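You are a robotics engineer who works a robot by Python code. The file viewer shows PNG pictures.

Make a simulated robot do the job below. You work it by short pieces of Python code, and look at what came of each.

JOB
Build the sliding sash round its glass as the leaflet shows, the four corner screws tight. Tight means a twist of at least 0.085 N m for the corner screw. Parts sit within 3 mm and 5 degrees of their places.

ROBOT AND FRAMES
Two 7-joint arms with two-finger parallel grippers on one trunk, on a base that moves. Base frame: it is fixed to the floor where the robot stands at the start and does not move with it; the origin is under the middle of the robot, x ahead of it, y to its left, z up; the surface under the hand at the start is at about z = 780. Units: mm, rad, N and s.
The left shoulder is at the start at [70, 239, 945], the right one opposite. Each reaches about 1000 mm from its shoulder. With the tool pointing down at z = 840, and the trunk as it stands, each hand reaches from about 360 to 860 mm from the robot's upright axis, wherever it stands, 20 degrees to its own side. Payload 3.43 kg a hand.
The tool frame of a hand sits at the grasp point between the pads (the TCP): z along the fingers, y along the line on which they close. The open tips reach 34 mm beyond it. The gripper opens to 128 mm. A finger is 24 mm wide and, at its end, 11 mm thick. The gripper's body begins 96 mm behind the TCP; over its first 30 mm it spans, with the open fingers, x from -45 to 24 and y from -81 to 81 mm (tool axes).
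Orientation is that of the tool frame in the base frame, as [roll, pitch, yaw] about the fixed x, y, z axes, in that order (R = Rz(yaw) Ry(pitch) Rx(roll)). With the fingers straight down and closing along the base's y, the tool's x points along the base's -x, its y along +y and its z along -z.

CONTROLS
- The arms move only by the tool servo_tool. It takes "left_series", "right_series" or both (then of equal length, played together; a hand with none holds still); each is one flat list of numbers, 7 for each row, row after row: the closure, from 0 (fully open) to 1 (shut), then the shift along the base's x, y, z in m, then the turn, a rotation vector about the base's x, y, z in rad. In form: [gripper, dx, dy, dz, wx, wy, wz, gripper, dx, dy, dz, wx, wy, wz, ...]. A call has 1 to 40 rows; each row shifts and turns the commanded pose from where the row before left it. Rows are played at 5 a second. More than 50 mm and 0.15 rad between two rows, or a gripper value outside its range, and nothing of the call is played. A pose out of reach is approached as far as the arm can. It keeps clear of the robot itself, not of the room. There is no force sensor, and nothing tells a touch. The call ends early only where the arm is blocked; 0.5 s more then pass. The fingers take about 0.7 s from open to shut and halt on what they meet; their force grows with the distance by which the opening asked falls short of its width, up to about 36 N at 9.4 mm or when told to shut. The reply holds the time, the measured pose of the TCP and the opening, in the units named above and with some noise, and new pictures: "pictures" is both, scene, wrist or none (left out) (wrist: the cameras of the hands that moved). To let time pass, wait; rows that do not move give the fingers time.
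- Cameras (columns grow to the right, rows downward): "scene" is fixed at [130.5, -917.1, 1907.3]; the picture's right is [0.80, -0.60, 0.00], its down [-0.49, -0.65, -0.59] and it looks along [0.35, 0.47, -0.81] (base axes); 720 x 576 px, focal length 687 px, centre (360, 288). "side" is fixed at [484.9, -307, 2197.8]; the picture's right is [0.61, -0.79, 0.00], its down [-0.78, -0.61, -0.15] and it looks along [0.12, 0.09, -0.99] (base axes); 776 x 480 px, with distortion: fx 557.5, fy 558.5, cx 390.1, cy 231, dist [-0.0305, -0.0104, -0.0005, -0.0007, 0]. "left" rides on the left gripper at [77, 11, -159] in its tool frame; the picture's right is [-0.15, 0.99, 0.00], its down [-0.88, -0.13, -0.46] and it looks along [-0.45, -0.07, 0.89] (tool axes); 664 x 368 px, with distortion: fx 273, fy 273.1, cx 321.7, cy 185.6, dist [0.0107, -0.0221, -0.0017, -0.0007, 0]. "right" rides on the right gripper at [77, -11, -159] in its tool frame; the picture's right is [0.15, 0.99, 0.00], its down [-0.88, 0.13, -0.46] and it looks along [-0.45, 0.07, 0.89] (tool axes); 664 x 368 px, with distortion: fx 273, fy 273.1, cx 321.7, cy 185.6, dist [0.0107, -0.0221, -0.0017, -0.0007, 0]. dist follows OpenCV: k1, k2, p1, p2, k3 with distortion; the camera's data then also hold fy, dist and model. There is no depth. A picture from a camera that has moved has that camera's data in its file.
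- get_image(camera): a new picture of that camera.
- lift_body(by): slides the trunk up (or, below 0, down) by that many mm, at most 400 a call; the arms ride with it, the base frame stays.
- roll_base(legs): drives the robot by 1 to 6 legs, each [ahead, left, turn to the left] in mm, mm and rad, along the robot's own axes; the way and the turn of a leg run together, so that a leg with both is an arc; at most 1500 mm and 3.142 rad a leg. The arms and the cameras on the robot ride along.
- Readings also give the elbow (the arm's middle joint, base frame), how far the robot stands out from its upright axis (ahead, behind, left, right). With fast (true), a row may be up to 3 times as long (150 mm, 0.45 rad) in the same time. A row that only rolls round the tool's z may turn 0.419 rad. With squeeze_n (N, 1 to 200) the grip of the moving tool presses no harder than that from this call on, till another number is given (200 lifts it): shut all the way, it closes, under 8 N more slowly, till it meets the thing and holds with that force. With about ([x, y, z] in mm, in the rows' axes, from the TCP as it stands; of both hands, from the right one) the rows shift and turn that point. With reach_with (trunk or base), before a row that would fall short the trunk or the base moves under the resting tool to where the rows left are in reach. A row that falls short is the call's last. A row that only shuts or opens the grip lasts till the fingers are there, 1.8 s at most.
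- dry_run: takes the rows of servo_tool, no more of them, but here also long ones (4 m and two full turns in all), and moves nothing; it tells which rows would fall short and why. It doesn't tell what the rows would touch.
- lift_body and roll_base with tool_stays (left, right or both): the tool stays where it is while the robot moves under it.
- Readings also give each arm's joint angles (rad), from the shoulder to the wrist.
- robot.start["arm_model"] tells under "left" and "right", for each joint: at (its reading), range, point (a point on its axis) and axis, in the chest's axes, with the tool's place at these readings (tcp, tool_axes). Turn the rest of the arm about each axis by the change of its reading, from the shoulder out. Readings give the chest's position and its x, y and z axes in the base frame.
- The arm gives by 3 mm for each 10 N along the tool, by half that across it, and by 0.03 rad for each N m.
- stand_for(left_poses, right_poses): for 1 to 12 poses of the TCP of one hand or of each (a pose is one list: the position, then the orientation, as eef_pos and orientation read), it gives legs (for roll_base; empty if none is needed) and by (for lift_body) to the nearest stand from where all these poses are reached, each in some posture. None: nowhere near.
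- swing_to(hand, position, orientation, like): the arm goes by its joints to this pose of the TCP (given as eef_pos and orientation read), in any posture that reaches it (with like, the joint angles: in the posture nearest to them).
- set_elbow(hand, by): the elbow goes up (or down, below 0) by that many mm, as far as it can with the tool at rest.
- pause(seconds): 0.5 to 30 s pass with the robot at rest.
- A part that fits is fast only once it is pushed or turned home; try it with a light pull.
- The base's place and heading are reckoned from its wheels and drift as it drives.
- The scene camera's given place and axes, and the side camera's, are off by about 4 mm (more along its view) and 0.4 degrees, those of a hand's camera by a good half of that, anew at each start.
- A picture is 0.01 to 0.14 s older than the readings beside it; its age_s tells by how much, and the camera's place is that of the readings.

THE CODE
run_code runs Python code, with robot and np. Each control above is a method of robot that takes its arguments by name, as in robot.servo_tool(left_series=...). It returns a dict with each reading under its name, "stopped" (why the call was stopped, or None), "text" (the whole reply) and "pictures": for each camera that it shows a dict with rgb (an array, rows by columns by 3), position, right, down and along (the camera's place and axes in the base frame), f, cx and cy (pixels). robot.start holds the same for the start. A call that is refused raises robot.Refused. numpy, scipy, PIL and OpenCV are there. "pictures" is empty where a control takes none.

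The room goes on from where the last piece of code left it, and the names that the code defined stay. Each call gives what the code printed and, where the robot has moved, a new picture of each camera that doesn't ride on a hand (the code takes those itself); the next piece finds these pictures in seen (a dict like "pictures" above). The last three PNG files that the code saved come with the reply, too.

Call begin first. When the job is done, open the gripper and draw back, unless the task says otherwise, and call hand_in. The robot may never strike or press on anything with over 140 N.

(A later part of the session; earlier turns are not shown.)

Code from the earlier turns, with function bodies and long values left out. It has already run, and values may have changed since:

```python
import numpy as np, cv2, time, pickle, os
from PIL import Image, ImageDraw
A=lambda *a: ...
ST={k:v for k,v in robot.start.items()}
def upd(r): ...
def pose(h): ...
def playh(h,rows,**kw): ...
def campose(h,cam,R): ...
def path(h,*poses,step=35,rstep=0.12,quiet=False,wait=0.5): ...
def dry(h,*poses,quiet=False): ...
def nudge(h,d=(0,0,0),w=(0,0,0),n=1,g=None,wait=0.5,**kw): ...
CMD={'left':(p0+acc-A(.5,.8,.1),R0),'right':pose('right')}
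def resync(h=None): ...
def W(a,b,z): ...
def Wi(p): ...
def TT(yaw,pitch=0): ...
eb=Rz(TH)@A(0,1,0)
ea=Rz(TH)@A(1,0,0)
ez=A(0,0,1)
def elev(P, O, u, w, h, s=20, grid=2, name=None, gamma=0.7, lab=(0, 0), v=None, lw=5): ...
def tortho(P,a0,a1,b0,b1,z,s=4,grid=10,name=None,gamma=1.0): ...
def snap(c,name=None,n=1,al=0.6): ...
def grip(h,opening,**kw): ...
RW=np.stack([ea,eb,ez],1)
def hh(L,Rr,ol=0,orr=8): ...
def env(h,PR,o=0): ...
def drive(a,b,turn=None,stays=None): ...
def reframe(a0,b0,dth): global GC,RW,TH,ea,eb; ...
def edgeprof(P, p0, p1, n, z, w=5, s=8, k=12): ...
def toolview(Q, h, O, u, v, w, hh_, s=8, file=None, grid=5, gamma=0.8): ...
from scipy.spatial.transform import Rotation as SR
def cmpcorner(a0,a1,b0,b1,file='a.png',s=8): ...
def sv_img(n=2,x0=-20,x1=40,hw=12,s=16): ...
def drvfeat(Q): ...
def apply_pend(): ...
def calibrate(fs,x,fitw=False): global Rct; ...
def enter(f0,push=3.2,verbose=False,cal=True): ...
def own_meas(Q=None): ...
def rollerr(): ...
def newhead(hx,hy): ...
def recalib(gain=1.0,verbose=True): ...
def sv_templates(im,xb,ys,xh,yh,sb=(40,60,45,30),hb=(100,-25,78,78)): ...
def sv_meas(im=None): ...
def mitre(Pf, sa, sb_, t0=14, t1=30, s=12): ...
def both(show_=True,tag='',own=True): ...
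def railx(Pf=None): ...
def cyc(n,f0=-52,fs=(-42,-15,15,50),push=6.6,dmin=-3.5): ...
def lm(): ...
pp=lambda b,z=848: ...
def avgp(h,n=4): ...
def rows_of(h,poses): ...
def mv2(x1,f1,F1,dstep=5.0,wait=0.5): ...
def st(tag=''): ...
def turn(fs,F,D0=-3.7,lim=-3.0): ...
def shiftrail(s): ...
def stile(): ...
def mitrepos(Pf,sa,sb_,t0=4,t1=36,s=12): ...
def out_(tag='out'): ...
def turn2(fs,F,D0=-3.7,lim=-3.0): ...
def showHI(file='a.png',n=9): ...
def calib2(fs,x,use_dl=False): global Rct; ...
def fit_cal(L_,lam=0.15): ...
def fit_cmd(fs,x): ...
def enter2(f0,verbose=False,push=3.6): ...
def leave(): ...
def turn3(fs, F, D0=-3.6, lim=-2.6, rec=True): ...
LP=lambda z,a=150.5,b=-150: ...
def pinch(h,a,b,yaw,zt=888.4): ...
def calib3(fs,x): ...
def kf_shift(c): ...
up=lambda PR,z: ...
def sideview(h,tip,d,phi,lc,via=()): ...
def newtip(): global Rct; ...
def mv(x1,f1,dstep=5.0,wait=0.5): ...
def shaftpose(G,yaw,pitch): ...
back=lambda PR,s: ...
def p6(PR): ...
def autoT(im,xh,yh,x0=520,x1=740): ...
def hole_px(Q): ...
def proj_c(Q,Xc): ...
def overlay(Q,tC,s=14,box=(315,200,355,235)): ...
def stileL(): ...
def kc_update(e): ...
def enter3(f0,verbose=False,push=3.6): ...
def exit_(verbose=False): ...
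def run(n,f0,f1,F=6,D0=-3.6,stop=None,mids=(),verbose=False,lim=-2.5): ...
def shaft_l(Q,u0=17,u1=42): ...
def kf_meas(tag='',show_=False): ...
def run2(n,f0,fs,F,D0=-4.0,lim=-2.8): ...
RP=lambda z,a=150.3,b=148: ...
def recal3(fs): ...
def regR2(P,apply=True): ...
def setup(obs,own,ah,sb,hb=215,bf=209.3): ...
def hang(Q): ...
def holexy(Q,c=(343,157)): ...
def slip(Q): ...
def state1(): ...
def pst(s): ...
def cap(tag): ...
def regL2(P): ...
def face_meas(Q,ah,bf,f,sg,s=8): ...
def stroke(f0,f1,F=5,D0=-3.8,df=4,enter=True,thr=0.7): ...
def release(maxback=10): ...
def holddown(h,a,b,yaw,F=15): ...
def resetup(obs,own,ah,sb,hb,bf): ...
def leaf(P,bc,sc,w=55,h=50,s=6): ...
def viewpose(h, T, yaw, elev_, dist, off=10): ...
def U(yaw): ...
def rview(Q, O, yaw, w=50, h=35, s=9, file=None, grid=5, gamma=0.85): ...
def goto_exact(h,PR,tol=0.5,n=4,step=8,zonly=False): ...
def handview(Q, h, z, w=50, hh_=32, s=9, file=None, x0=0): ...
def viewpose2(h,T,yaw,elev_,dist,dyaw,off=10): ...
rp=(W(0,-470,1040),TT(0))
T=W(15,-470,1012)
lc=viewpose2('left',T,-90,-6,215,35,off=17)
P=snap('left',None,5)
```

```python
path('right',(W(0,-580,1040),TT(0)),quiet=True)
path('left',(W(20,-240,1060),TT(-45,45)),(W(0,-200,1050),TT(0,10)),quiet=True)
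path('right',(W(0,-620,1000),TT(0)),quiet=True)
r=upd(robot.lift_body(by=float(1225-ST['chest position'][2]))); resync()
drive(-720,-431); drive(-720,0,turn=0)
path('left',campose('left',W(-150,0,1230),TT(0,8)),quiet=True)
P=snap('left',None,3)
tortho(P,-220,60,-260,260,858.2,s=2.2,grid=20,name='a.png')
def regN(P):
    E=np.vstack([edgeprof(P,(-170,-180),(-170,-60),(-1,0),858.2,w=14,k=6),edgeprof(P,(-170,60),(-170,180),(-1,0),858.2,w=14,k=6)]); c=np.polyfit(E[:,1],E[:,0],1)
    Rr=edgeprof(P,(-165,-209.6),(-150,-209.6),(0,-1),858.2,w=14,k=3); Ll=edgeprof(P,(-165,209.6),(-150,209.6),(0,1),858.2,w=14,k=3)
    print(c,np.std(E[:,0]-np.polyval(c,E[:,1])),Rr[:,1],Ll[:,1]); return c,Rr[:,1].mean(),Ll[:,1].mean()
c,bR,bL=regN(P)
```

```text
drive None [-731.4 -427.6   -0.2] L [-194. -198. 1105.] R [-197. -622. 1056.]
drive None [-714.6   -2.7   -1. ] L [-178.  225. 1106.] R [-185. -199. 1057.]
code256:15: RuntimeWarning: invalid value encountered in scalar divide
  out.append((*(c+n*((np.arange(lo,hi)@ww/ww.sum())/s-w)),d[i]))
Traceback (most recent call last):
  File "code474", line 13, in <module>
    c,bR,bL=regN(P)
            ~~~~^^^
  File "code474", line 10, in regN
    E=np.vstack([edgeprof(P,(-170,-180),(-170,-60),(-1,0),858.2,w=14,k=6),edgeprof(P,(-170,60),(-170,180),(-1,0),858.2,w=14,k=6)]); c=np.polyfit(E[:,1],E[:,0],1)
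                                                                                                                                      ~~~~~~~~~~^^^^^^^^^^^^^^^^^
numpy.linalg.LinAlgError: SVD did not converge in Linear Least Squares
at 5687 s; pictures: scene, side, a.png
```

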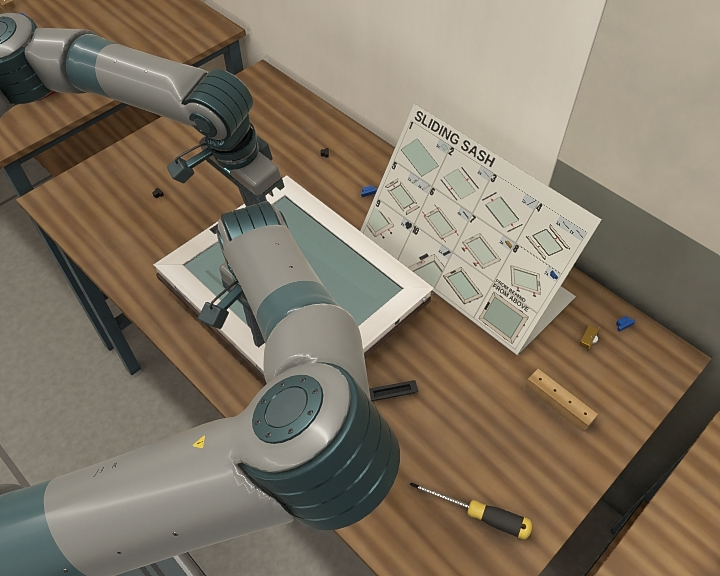

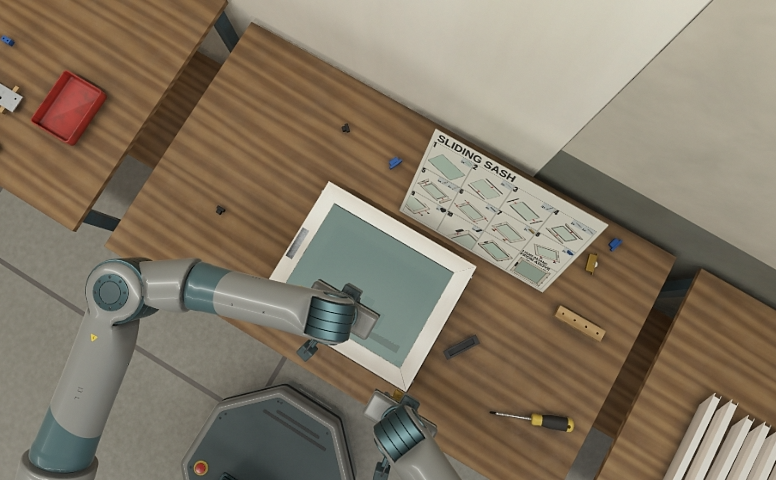

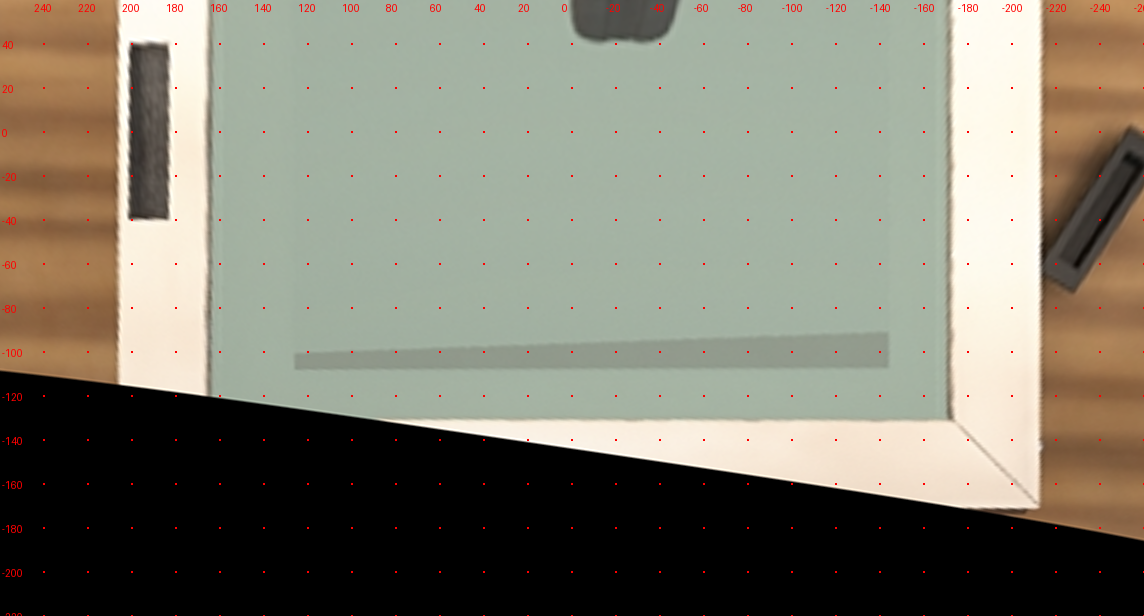

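```python
path('right',(W(-200,-280,1040),TT(0)),quiet=True)
path('left',campose('left',W(-160,0,1200),TT(0,-12)),quiet=True)
P=snap('left',None,3)
c,bR,bL=regN(P)
dth=-np.degrees(c[0]); reframe(c[1]+170.2,(bR+bL)/2+160*np.radians(dth),dth)
c,bR,bL=regN(P)
lc=viewpose('left',W(-170,-122,849),0,35,215,off=12); print(Wi(lc[0]),env('left',lc),hh(lc,CMD['right'],0,55),dry('left',up(lc,80),lc))
```

```text
[   0.003 -169.53 ] 0.024813431289152792 [-212.455 -212.523 -212.62 ] [206.034 206.268 206.24 ]
GC [ 491.97  -236.231    0.   ] TH 6.050286629869166
[   0.    -170.214] 0.03433851107440136 [-209.295 -209.341 -209.412] [209.203 209.496 209.438]
4 rows: every row is in reach
[-181.366 -133.     908.548] {'table': 95, 'sash': 17, 'block': 437, 'leaf': 360} 18.0 True
at 5691 s; pictures: scene, side
```

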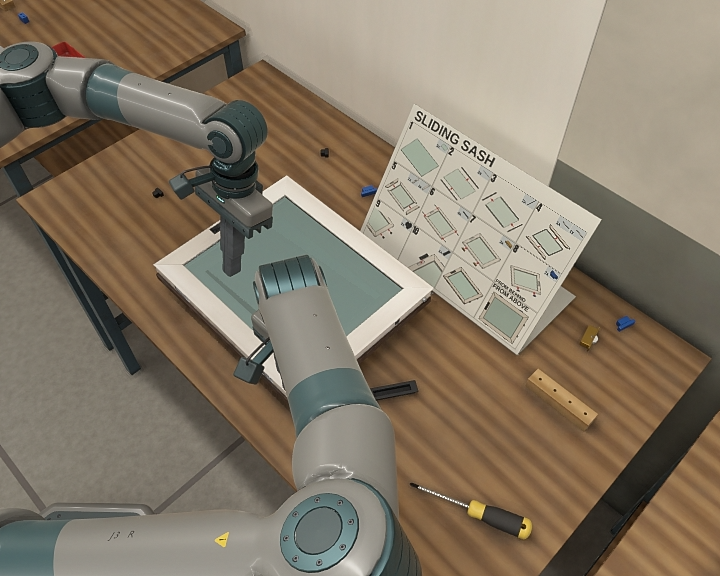

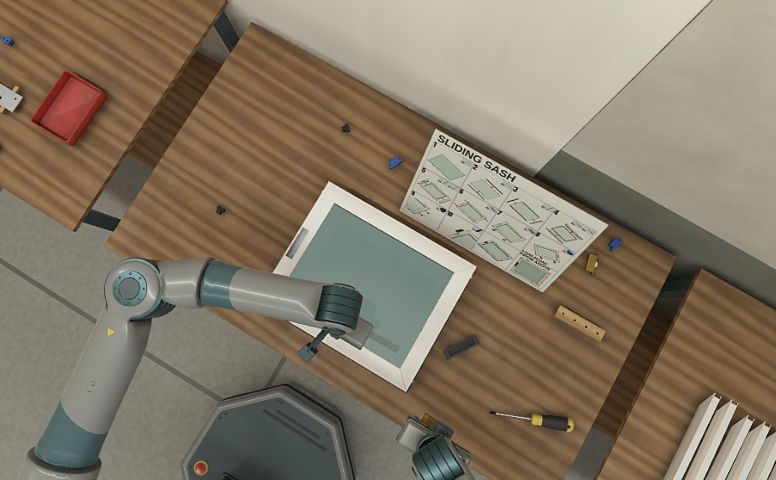

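```python
path('right',(W(-200,-400,1040),TT(0)),quiet=True)
PK={}
for b in (-122,122):
    lc=viewpose('left',W(-170,b,849),0,33,220,off=10); print(env('left',lc),hh(lc,CMD['right'],0,55))
    path('left',up(lc,60),lc,quiet=True); PK[b]=snap('left',None,5)
    path('left',up(lc,60),quiet=True)
Image.fromarray(np.vstack([np.array(elev(PK[b],W(-170,b,849),-eb,40,15,14,grid=5,gamma=0.9)) for b in PK])).save('a.png')
Image.fromarray(PK[-122]['rgb']).save('b.png')
```

```text
{'table': 105, 'sash': 27, 'block': 442, 'leaf': 368} 130.8
{'table': 105, 'sash': 27, 'block': 631, 'leaf': 489} 352.0
at 5703 s; pictures: scene, side, a.png, b.png
```

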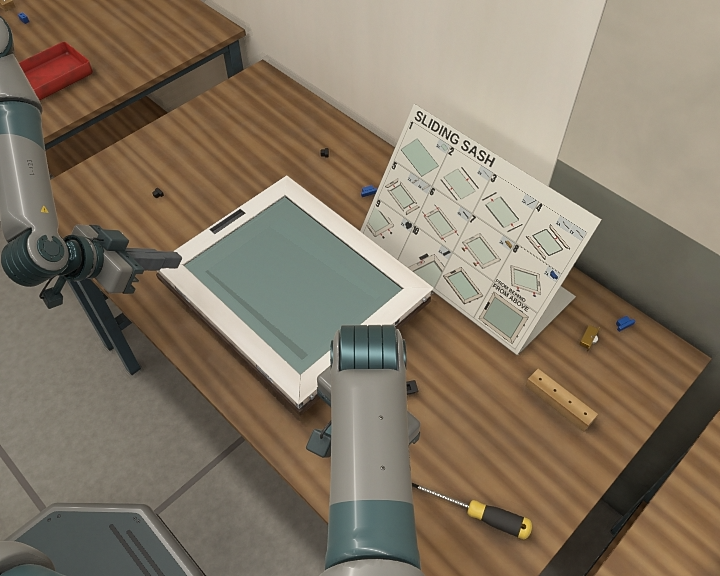

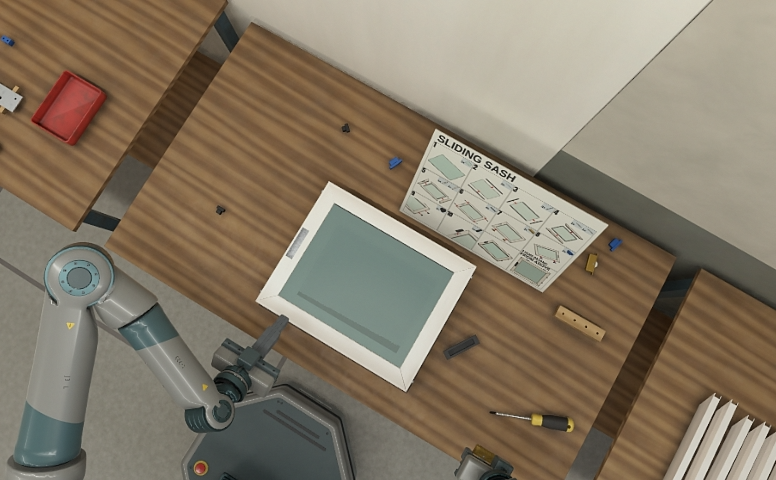

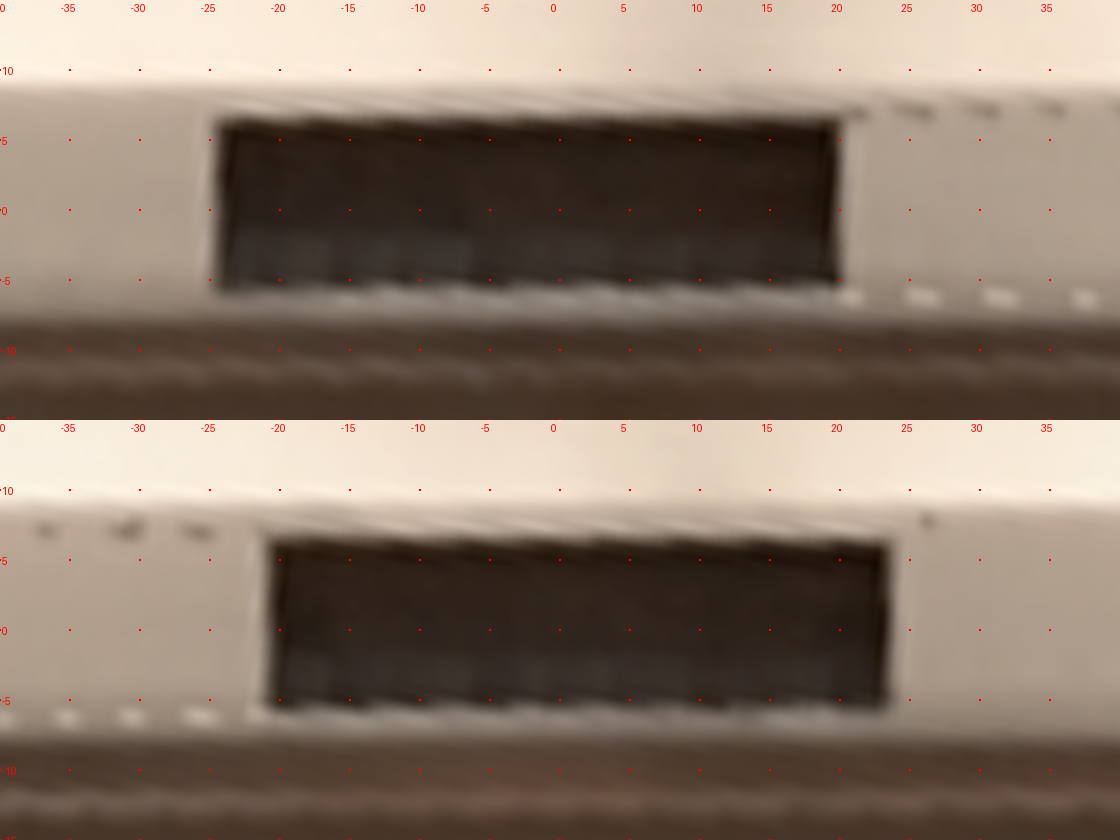

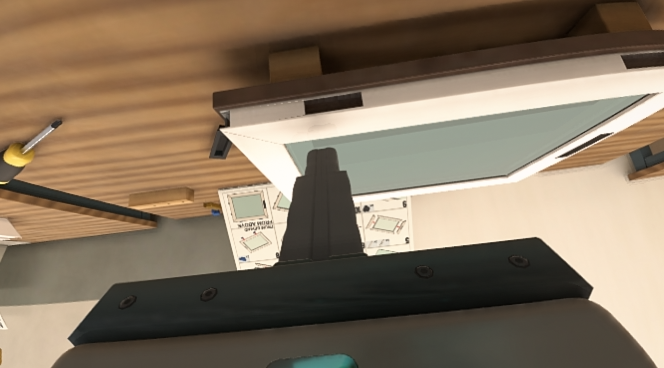

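```python
path('left',(W(-170,100,1000),TT(0,15)),(W(-150,75,930),TT(0)),(W(-150,75,905),TT(0)),quiet=True)
holddown('left',-150,75,0,F=28)
PART=dict(nose=28.5,zc=30.5,y=0.0)
def inspose(a_gap,b,z,yaw=0): return (W(-170-PART['nose']-a_gap,b,z+PART['zc']),TT(yaw))
ip=inspose(12,-120,849.5); print(hh(CMD['left'],ip,0,55),env('right',ip,55),dry('right',up(ip,80),ip))
path('right',up(ip,80),up(ip,10),quiet=True); p=goto_exact('right',ip,tol=1.0,n=3)
Q=snap('right',None,4); P=snap('left',None,3)
a=np.array(elev(Q,W(-170,-120,849.5),-eb,40,30,10,grid=5,gamma=0.9)); b=np.array(elev(Q,W(-190,-120,855.3),-eb,40,30,10,grid=5,v=ea,gamma=0.9))
Image.fromarray(np.vstack([a,b])).save('a.png'); Image.fromarray(P['rgb'][0:220,0:300]).resize((1200,880),Image.BICUBIC).save('b.png')
```

```text
897.0 [-148.99   75.05  896.55]
894.5 [-149.32   75.29  893.35]
892.0 [-148.8    74.93  891.4 ]
889.5 [-148.9    74.94  891.4 ]
888.0 [-148.9    74.94  891.4 ]
886.5 [-148.8    74.93  891.3 ]
885.0 [-148.8    74.93  891.3 ]
883.5 [-148.8    74.93  891.3 ]
882.0 [-148.81   74.88  891.3 ]
4 rows: every row is in reach
23.0 {'table': 66, 'sash': 26, 'block': 435, 'leaf': 378} True
right at [-210.39 -119.06  880.55] err [0.11 0.94 0.55] 2
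at 5733 s; pictures: scene, side, a.png, b.png
```

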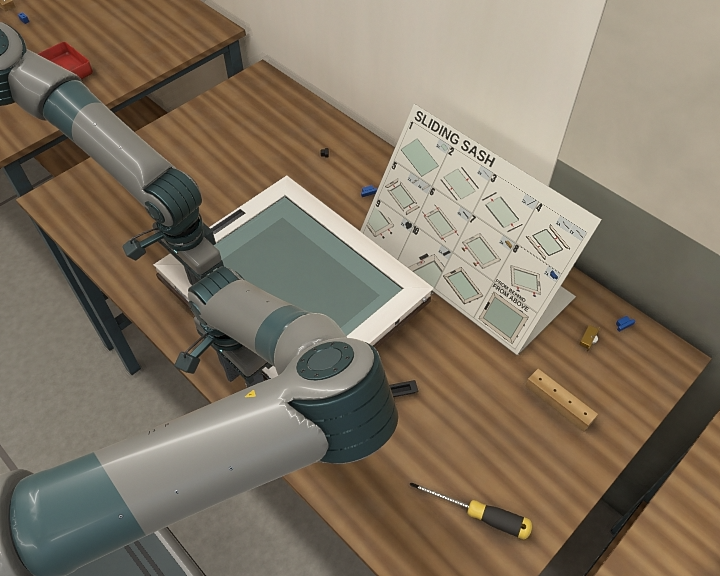

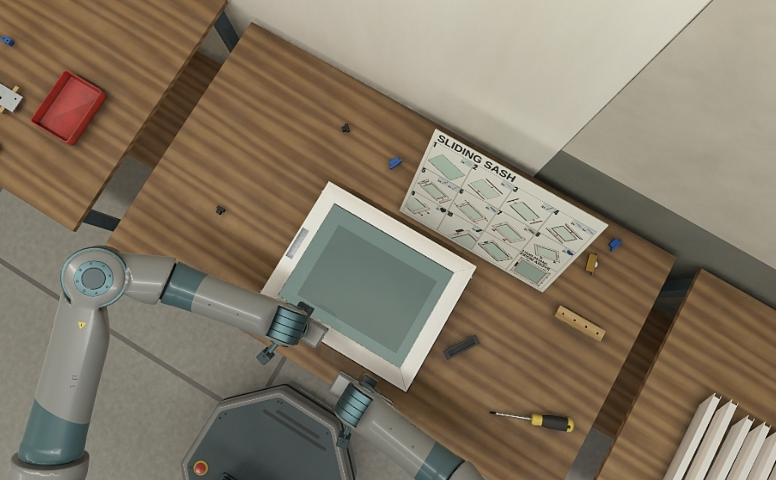

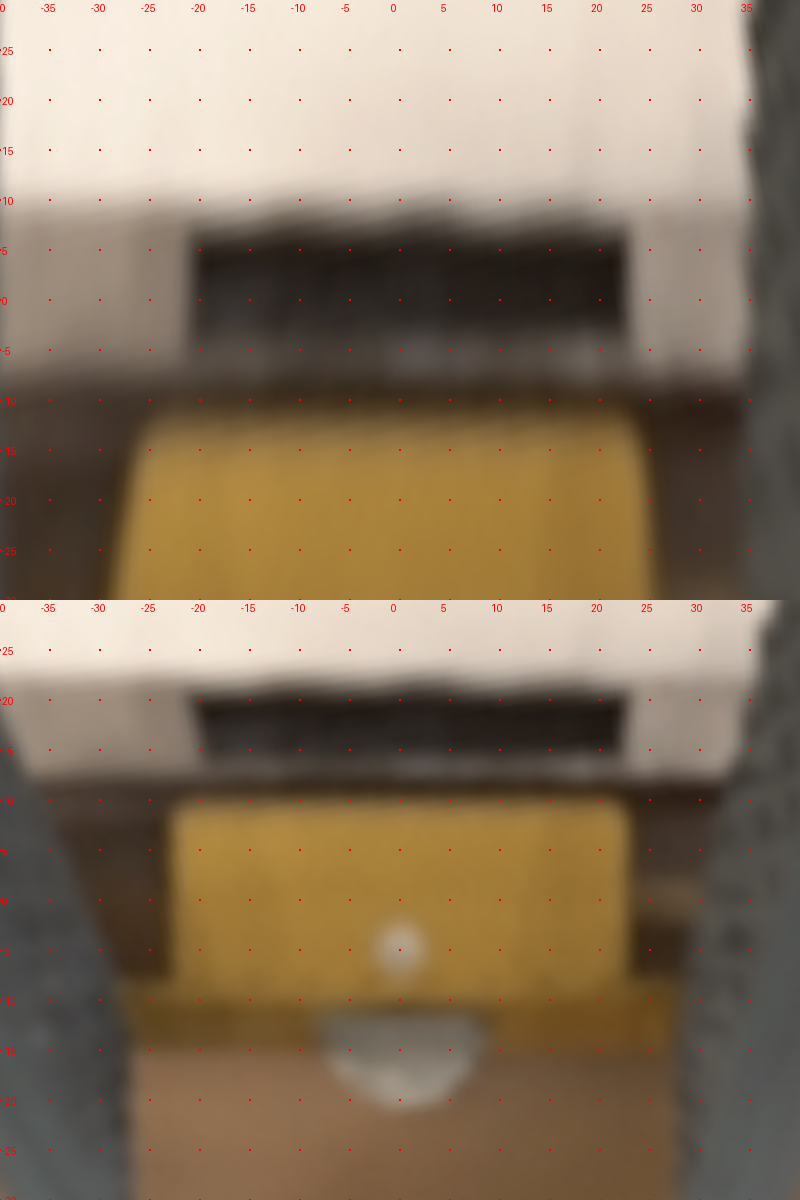

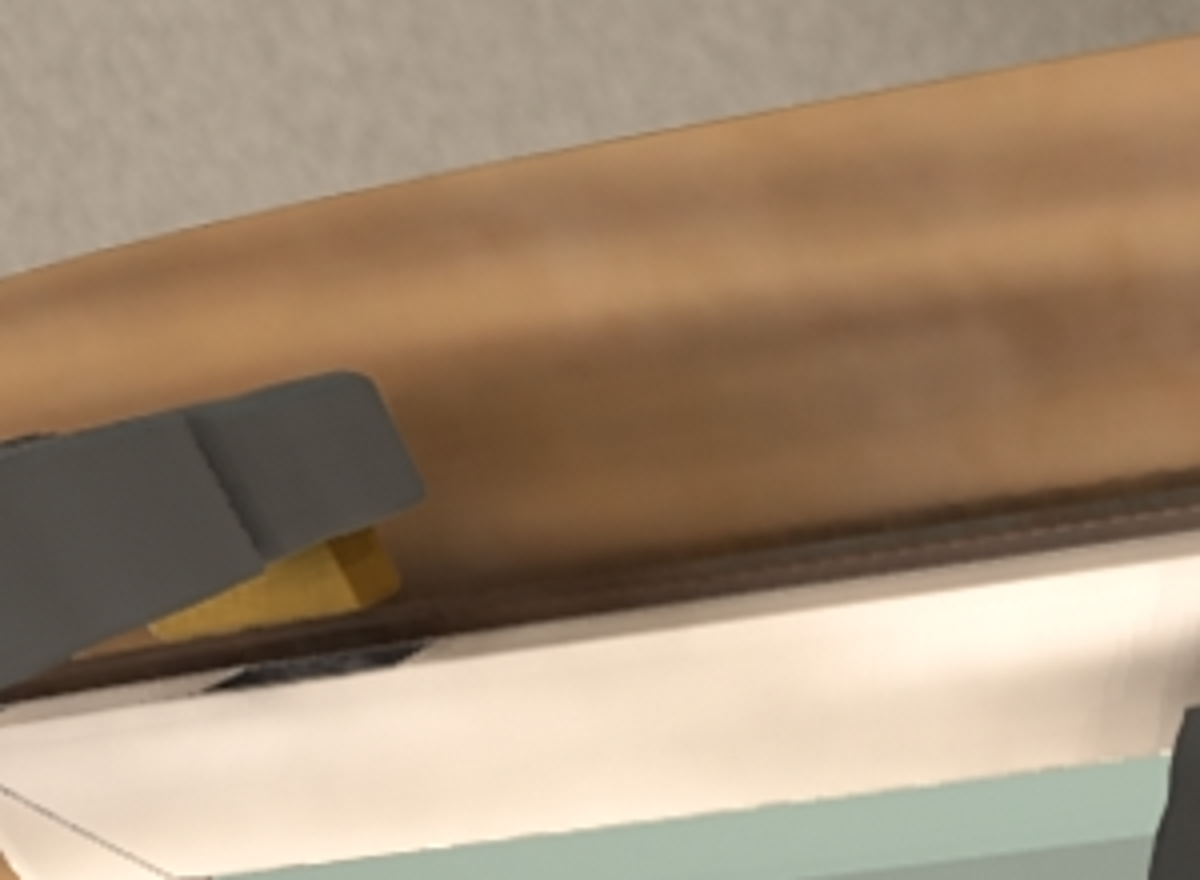

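```python
def align(h,PR,axes,tol=0.5,n=7,gain=0.55):
    tgt=Wi(PR[0]); cmd=PR[0]+0.6*(CMD[h][0]-pose(h)[0])
    for i in range(n):
        path(h,(cmd,PR[1]),quiet=True,step=8); p=avgp(h,2); e=tgt-p
        if np.abs(e[axes]).max()<tol: break
        cmd=cmd+RW@e*gain
    print(h,'at',p,'err',(-e).round(2),i); return p
def feed(h,d,steps,maxlag=3.0):
    for s in steps:
        nudge(h,d=d*s,n=max(1,int(abs(s)//2))) if 0 else path(h,(CMD[h][0]+d*s,CMD[h][1]),quiet=True,step=1.5)
        p=avgp(h,2); lag=(CMD[h][0]-pose(h)[0])@d; print('feed',s,p,'lag %.1f'%lag, ST[h+'_opening'])
        if lag>maxlag: return False
    return True
align('right',inspose(3.5,-120.0,849.5),[1,2],tol=0.55)
feed('right',ea,[6,3])
Q=snap('right',None,4); P=snap('left',None,3)
elev(Q,W(-175,-120,855.3),-eb,40,30,10,grid=5,v=ea,gamma=0.9,name='a.png'); Image.fromarray(P['rgb'][60:220,0:200]).resize((1000,800),Image.BICUBIC).save('b.png')
```

```text
right at [-201.21 -120.23  879.7 ] err [ 0.79 -0.23 -0.3 ] 5
feed 6 [-197.25 -117.94  880.85] lag -0.9 54.8
feed 3 [-194.3  -119.56  879.9 ] lag -1.6 54.8
at 5750 s; pictures: scene, side, a.png, b.png
```

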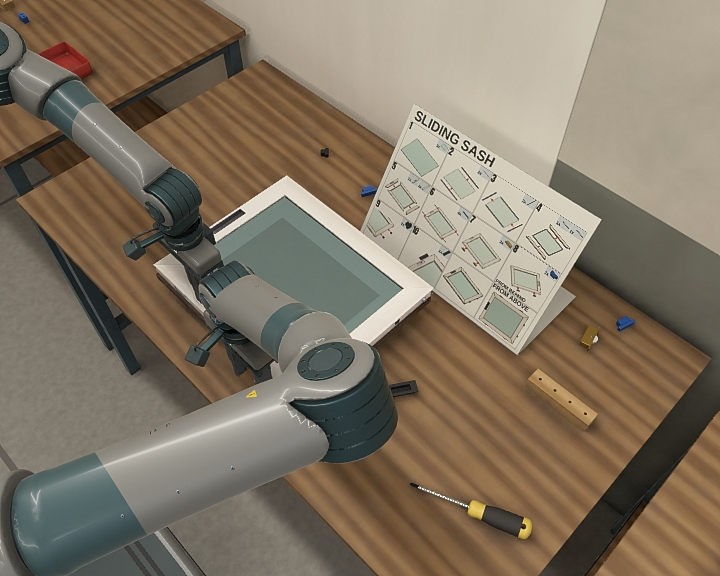

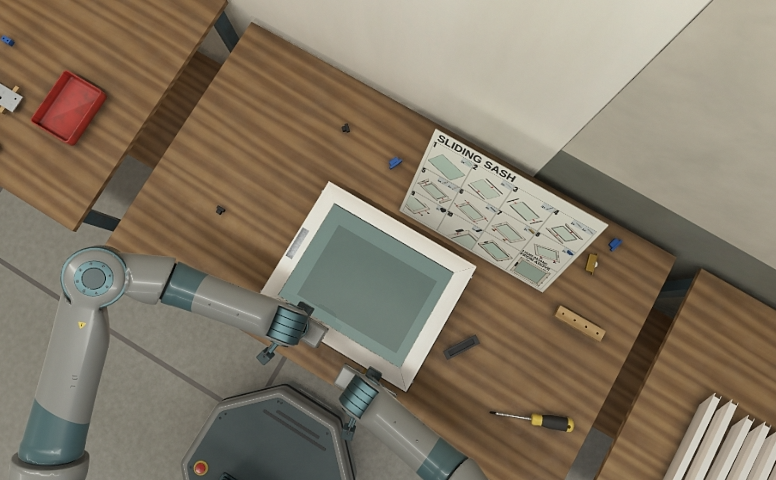

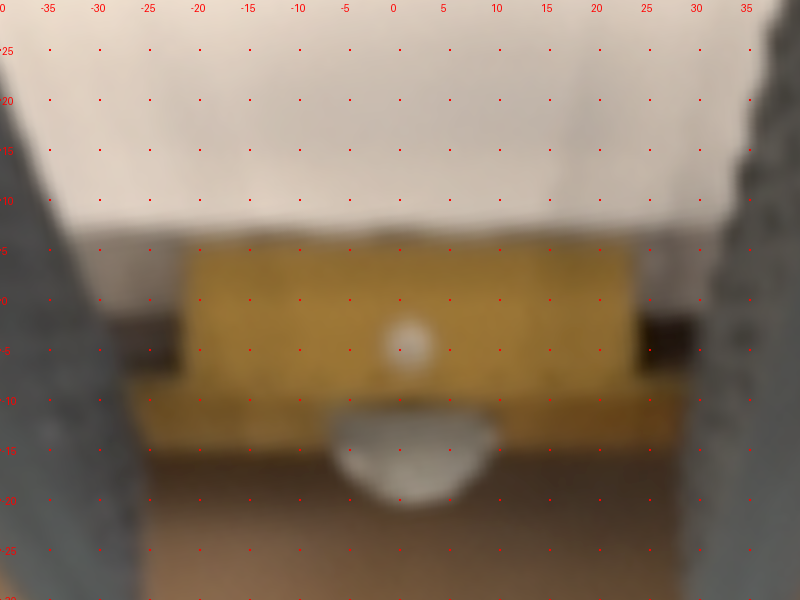

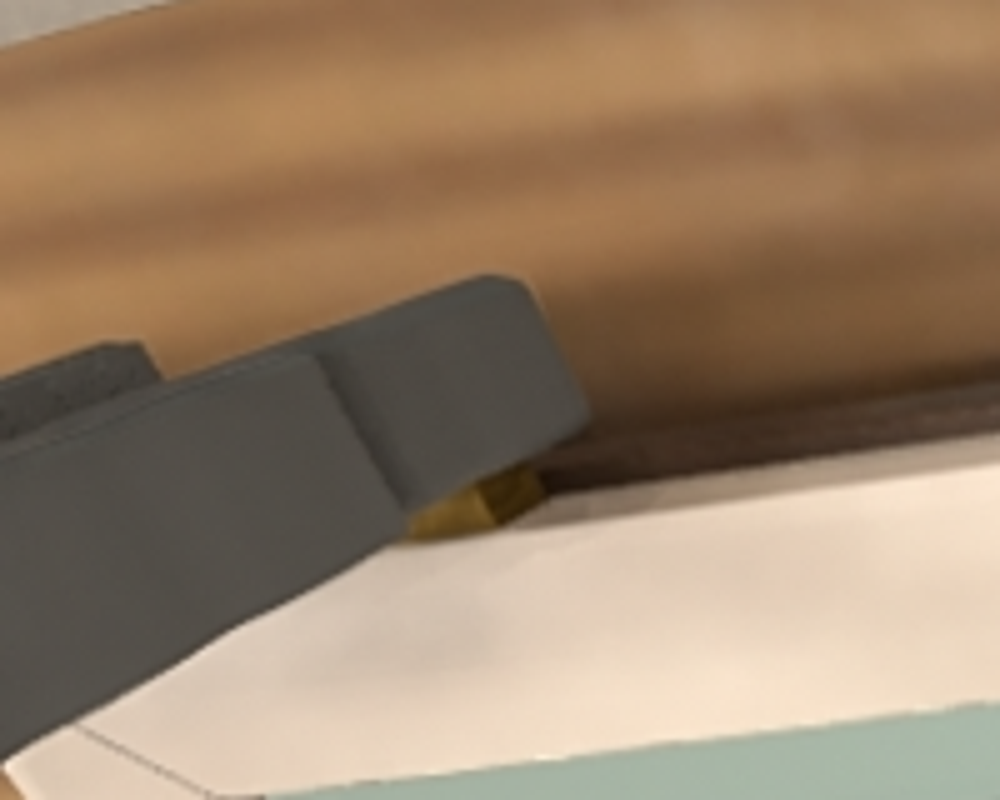

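```python
feed('right',ea,[4,3,2,1.5],maxlag=1.8)
Q=snap('right',None,4); P=snap('left',None,3)
elev(Q,W(-175,-120,855.3),-eb,40,30,10,grid=5,v=ea,gamma=0.9,name='a.png'); print(avgp('left',1))
```

```text
feed 4 [-190.77 -120.83  879.6 ] lag -0.4 54.8
feed 3 [-186.43 -120.19  878.8 ] lag -1.8 54.8
feed 2 [-184.26 -122.53  878.9 ] lag -1.8 54.8
feed 1.5 [-184.07 -119.74  878.2 ] lag -0.6 54.8
[-148.7    74.92  891.3 ]
at 5759 s; pictures: scene, side, a.png
```

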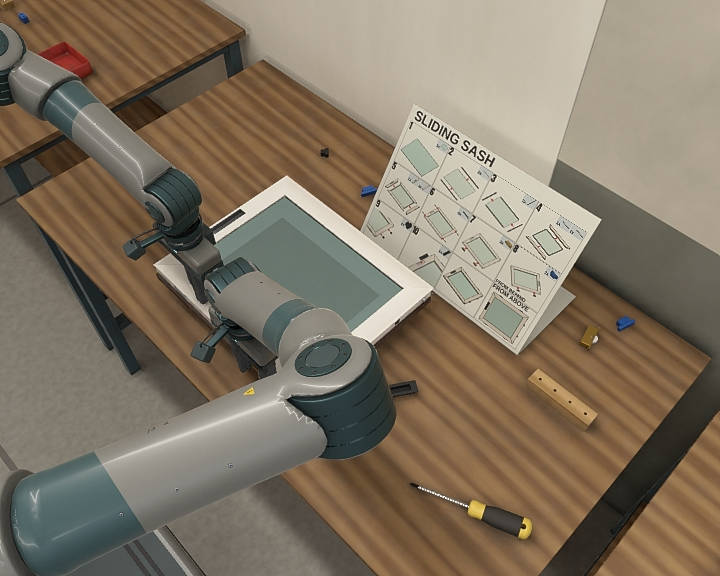

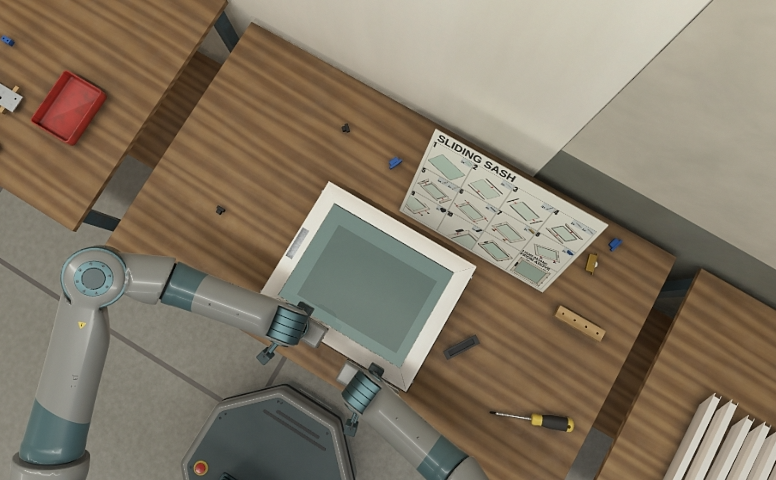

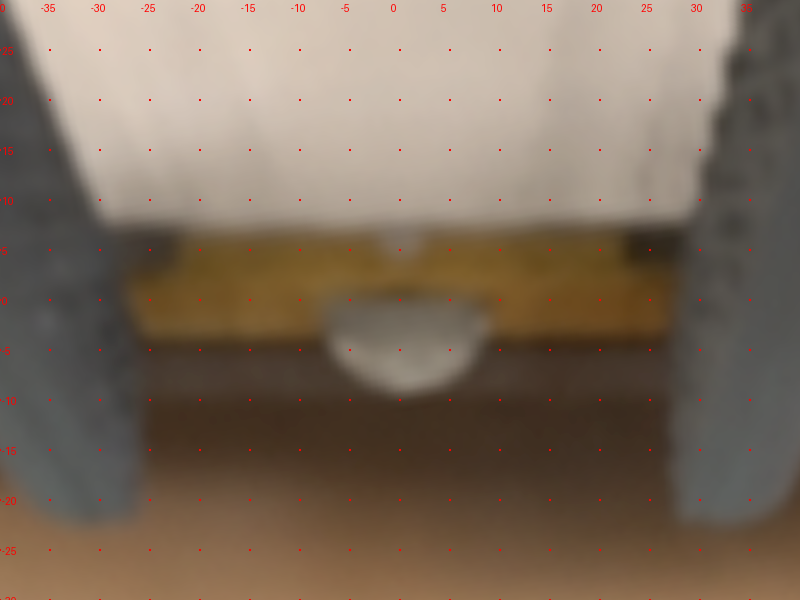

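```python
def relpush(h,P0,d,open1,open2,backoff,steps,maxlag):
    grip(h,open1)
    path(h,(CMD[h][0]-d*backoff,CMD[h][1]),quiet=True,step=4)
    grip(h,open2)
grip('right',60); grip('right',66)
path('right',(W(-198,-120.3,879.3),TT(0)),quiet=True,step=4)
grip('right',25)
Q=snap('right',None,4); a=np.array(elev(Q,W(-175,-120,855.3),-eb,40,25,10,grid=5,v=ea,gamma=0.9))
print(avgp('right',2))
feed('right',ea,[8,3,2,2,2,1.5,1.5],maxlag=3.2)
Q=snap('right',None,4); b=np.array(elev(Q,W(-175,-120,855.3),-eb,40,25,10,grid=5,v=ea,gamma=0.9))
Image.fromarray(np.vstack([a,b])).save('a.png'); print(avgp('left',1))
```

```text
right opening 59.6
right opening 65.6
right opening 25.0
[-194.53 -119.33  879.1 ]
feed 8 [-188.35 -119.38  878.6 ] lag -1.7 25.0
feed 3 [-186.97 -119.13  879.1 ] lag -0.0 25.0
feed 2 [-184.11 -119.73  878.3 ] lag -0.9 25.0
feed 2 [-184.3  -120.51  879.2 ] lag 1.3 25.0
feed 2 [-183.79 -120.47  879.3 ] lag 2.8 25.0
feed 1.5 [-183.65 -119.18  879.6 ] lag 4.2 25.0
[-148.6    74.91  891.3 ]
at 5781 s; pictures: scene, side, a.png
```

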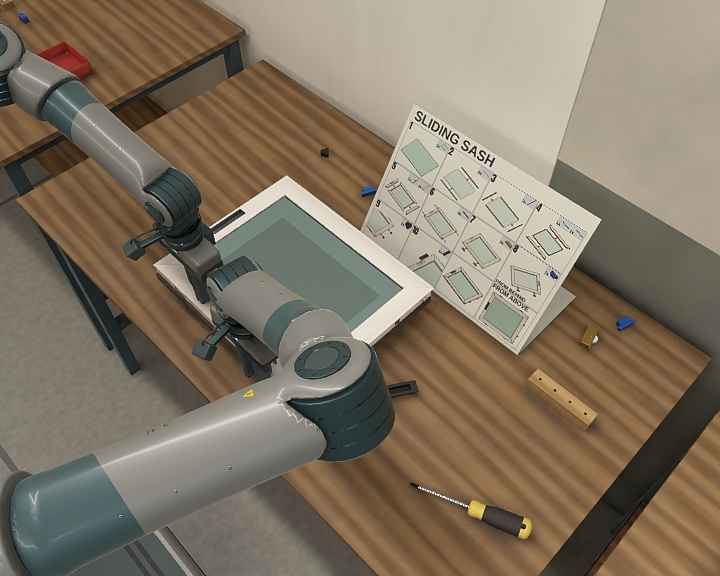

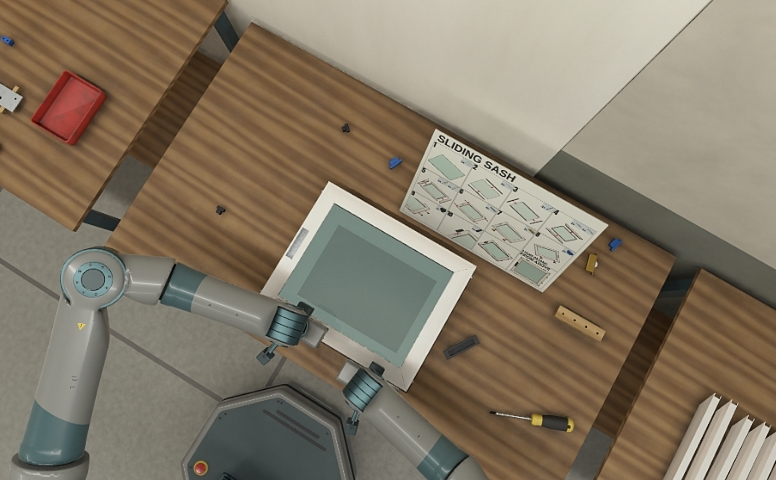

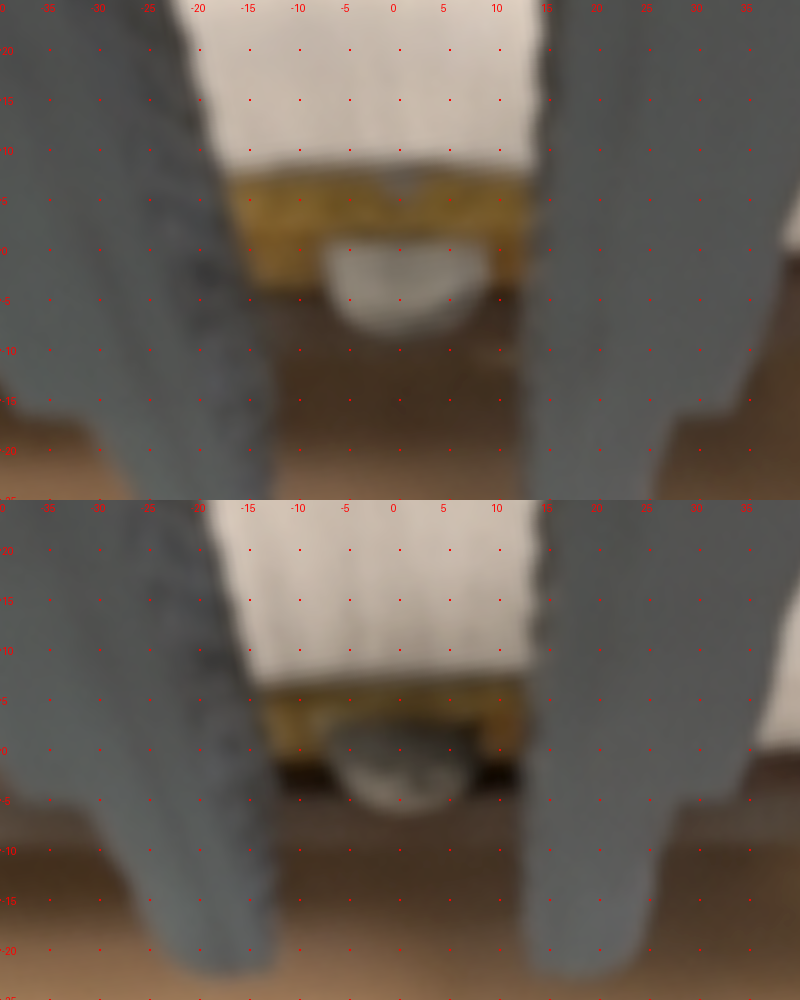

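```python
path('right',(W(-205,-120,880),TT(0)),quiet=True,step=6)
path('right',(W(-215,-150,960),TT(0)),(W(-200,-380,1000),TT(0)),quiet=True)
path('left',up(CMD['left'],16),quiet=True,step=6); path('left',up(CMD['left'],50),quiet=True)
lc=campose('left',W(-173,-120,1062),TT(0,-5)); print(env('left',lc))
path('left',up(lc,40),lc,quiet=True); P=snap('left',None,5)
elev(P,W(-175,-120,856),-eb,40,18,14,grid=5,v=ea,gamma=0.8,name='a.png')
```

```text
{'table': 82, 'sash': 4, 'block': 357, 'leaf': 303}
at 5793 s; pictures: scene, side, a.png
```

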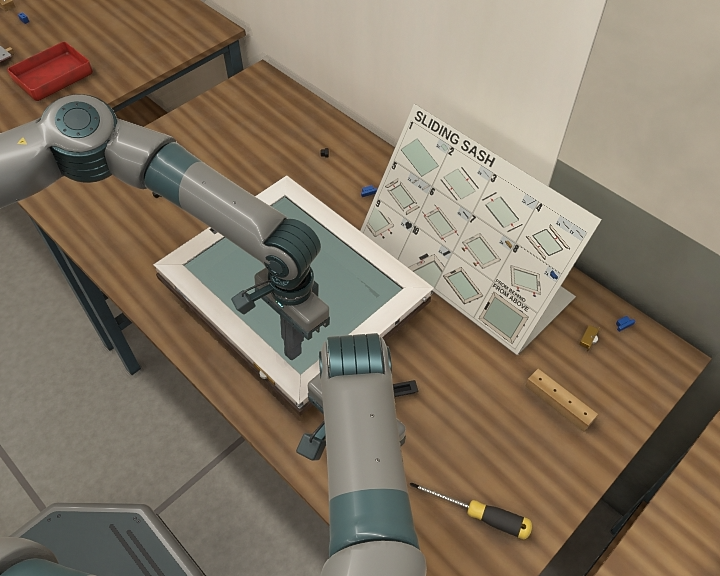

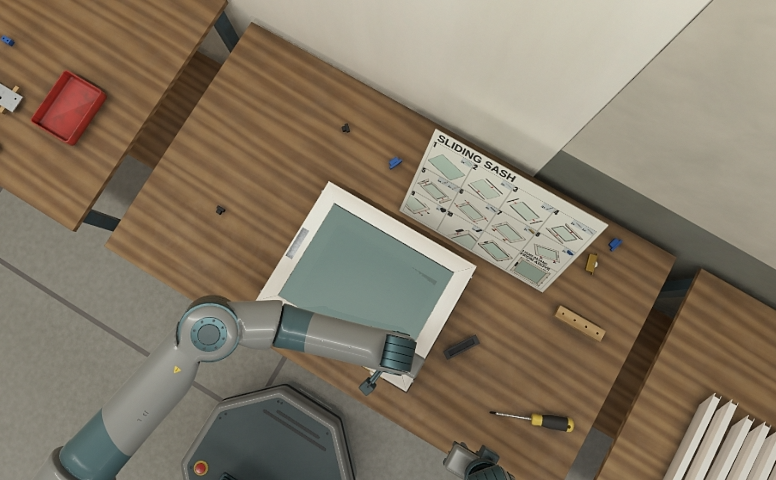

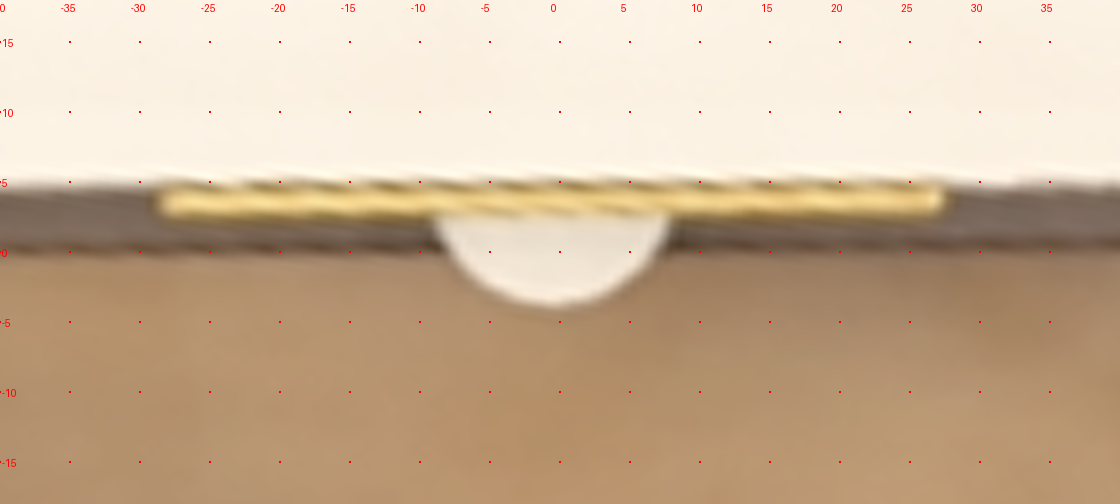

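```python
path('left',up(CMD['left'],50),(W(-150,100,960),TT(0)),quiet=True)
grip('right',66)
tp=(W(-184.0,-120,879.3),TT(0))
path('right',(W(-215,-150,960),TT(0)),(W(-200,-120,885),TT(0)),(W(-190,-120,879.3),TT(0)),quiet=True)
for k in range(6):
    feed('right',ea,[2 if k<3 else 1],maxlag=9)
    if avgp('right',1)[0]>-183.0 or (CMD['right'][0]-pose('right')[0])@ea>1.0: break
grip('right',59); r=grip('right',0,squeeze_n=3)
Q=snap('right',None,3); a=np.array(elev(Q,W(-175,-120,855.3),-eb,40,22,10,grid=5,v=ea,gamma=0.9)); print(avgp('right',1))
playh('right',[[1,*(-ea*0.001),0,0,0]]*6,squeeze_n=3); upd(robot.pause(seconds=0.6))
print(avgp('right',1),ST['right_opening'])
Q=snap('right',None,3); b=np.array(elev(Q,W(-175,-120,855.3),-eb,40,22,10,grid=5,v=ea,gamma=0.9))
Image.fromarray(np.vstack([a,b])).save('a.png')
```

```text
right opening 66.5
feed 2 [-186.99 -118.82  880.5 ] lag -1.1 66.5
feed 2 [-185.62 -118.77  879.8 ] lag -0.4 66.5
feed 2 [-183.74 -118.06  879.25] lag -0.3 66.5
feed 1 [-182.41 -118.85  879.35] lag -0.6 66.5
right opening 59.3
right opening 55.8
[-181.53 -120.    878.8 ]
[-188.85 -118.83  878.9 ] 18.2
at 5821 s; pictures: scene, side, a.png
```

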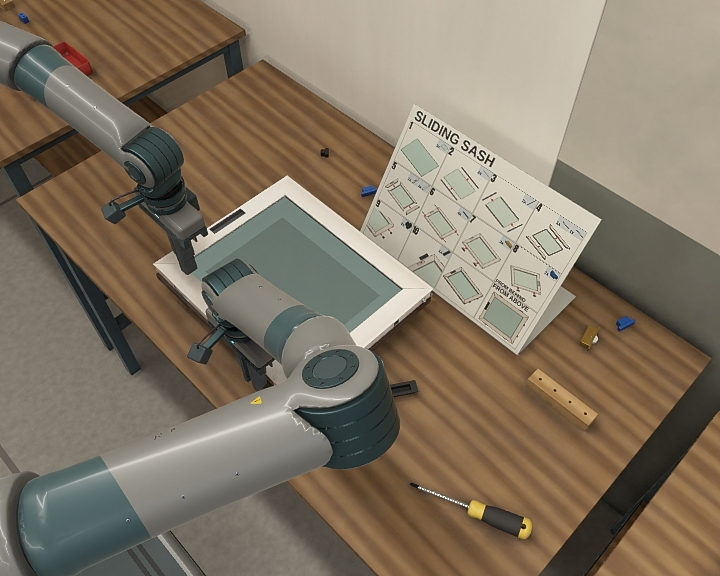

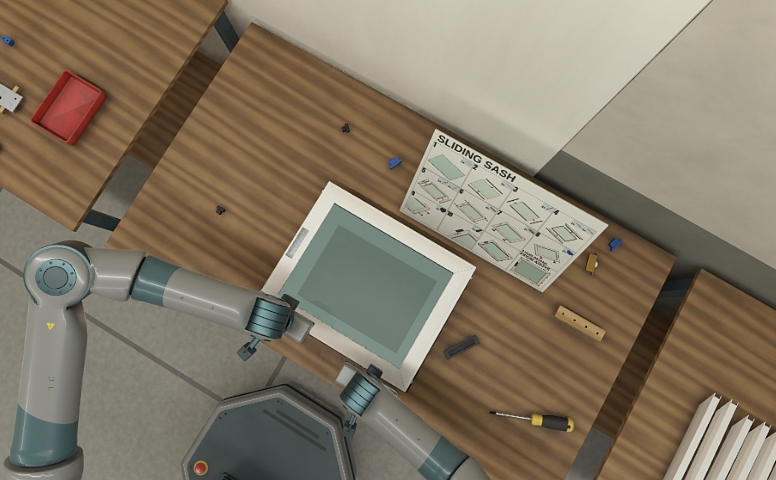

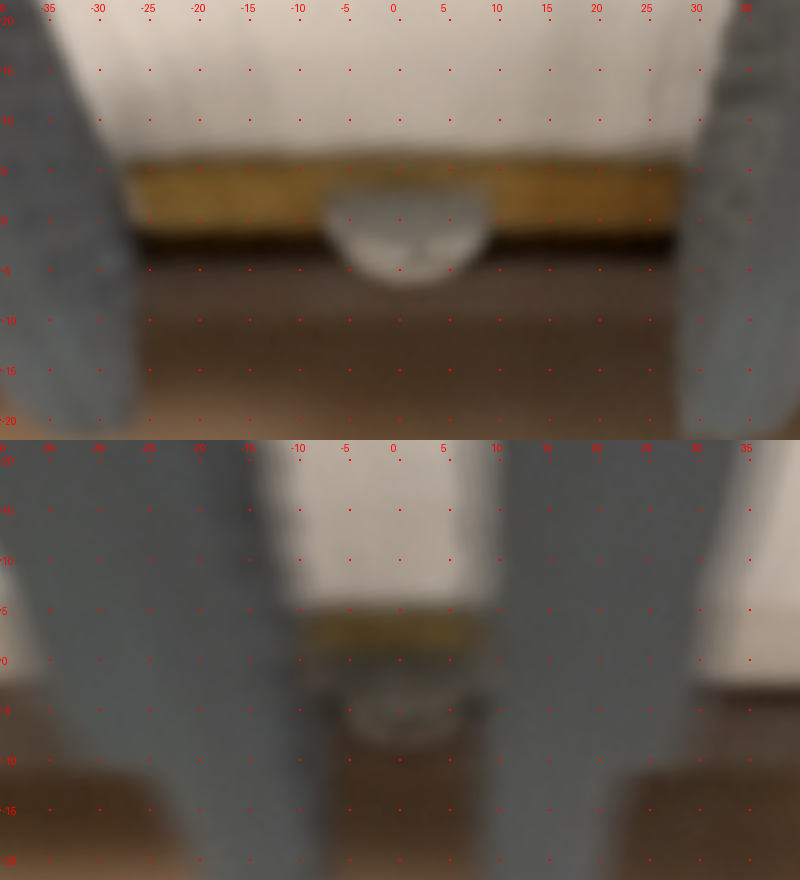

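```python
grip('right',40,squeeze_n=200)
path('right',(W(-205,-120,882),TT(0)),quiet=True,step=6)
path('right',(W(-215,-150,980),TT(0)),(W(-200,-250,1040),TT(0)),quiet=True)
path('left',(W(-190,220,1060),TT(0)),quiet=True)
Pn=snap('side',None,4)
tortho(Pn,280,520,-600,-380,790,s=4,grid=20,name='a.png')
m=robot.start['arm_model']['right']; print(m if not isinstance(m,dict) else {k:(v if k!='joints' else [(j['point'],j['range']) for j in v]) for k,v in m.items()})
print([ (k,ST[k]) for k in ST if 'stand' in k or 'out' in k])
```

```text
right opening 39.7
{'at': [2.91941, 0.89605, -2.26125, 1.60186, 2.32897, -2.01149, 0.59289], 'range': [[-1.15192, 2.96706], [-0.40143, 2.56563], [-2.56563, 2.56563], [0.03491, 2.51327], [-2.86234, 2.86234], [-2.00713, 2.00713], [-3.00197, 3.00197]], 'point': [[67.0, -161.7, 0.8], [67.0, -237.8, 1.0], [84.5, -338.1, 79.5], [149.7, -556.2, 277.4], [235.5, -526.6, 344.0], [406.7, -410.7, 442.3], [407.0, -410.9, 387.3]], 'axis': [[0.0, -1.0, 0.0017], [0.9761, -0.0004, -0.2172], [0.1357, -0.7799, 0.611], [-0.6445, 0.3989, 0.6523], [0.7479, 0.5062, 0.4294], [0.5585, -0.8295, 0.0051], [0.0053, -0.0025, -1.0]], 'slides': [False, False, False, False, False, False, False], 'tcp': [407.9, -411.3, 206.3], 'tool_axes': [[-1.0, 0.0003, -0.0053], [0.0003, 1.0, -0.0025], [0.0053, -0.0025, -1.0]]}
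[('stands out', [570.0, 299.0, 603.0, 617.0]), ('right hand out of reach, approached as far as the arm can', 'row 9 (row 9: joint 4 at its end (1 is at the shoulder); short by 25.0 mm and 0.0 rad)'), ("right joints allow a turn about the tool's z of", [1.92, -4.189]), ("left joints allow a turn about the tool's z of", [4.189, -1.92]), ('left hand out of reach, approached as far as the arm can', 'row 4 (row 4: the arm is stretched; short by 21.0 mm and 0.087 rad)')]
at 5829 s; pictures: scene, side, a.png
```

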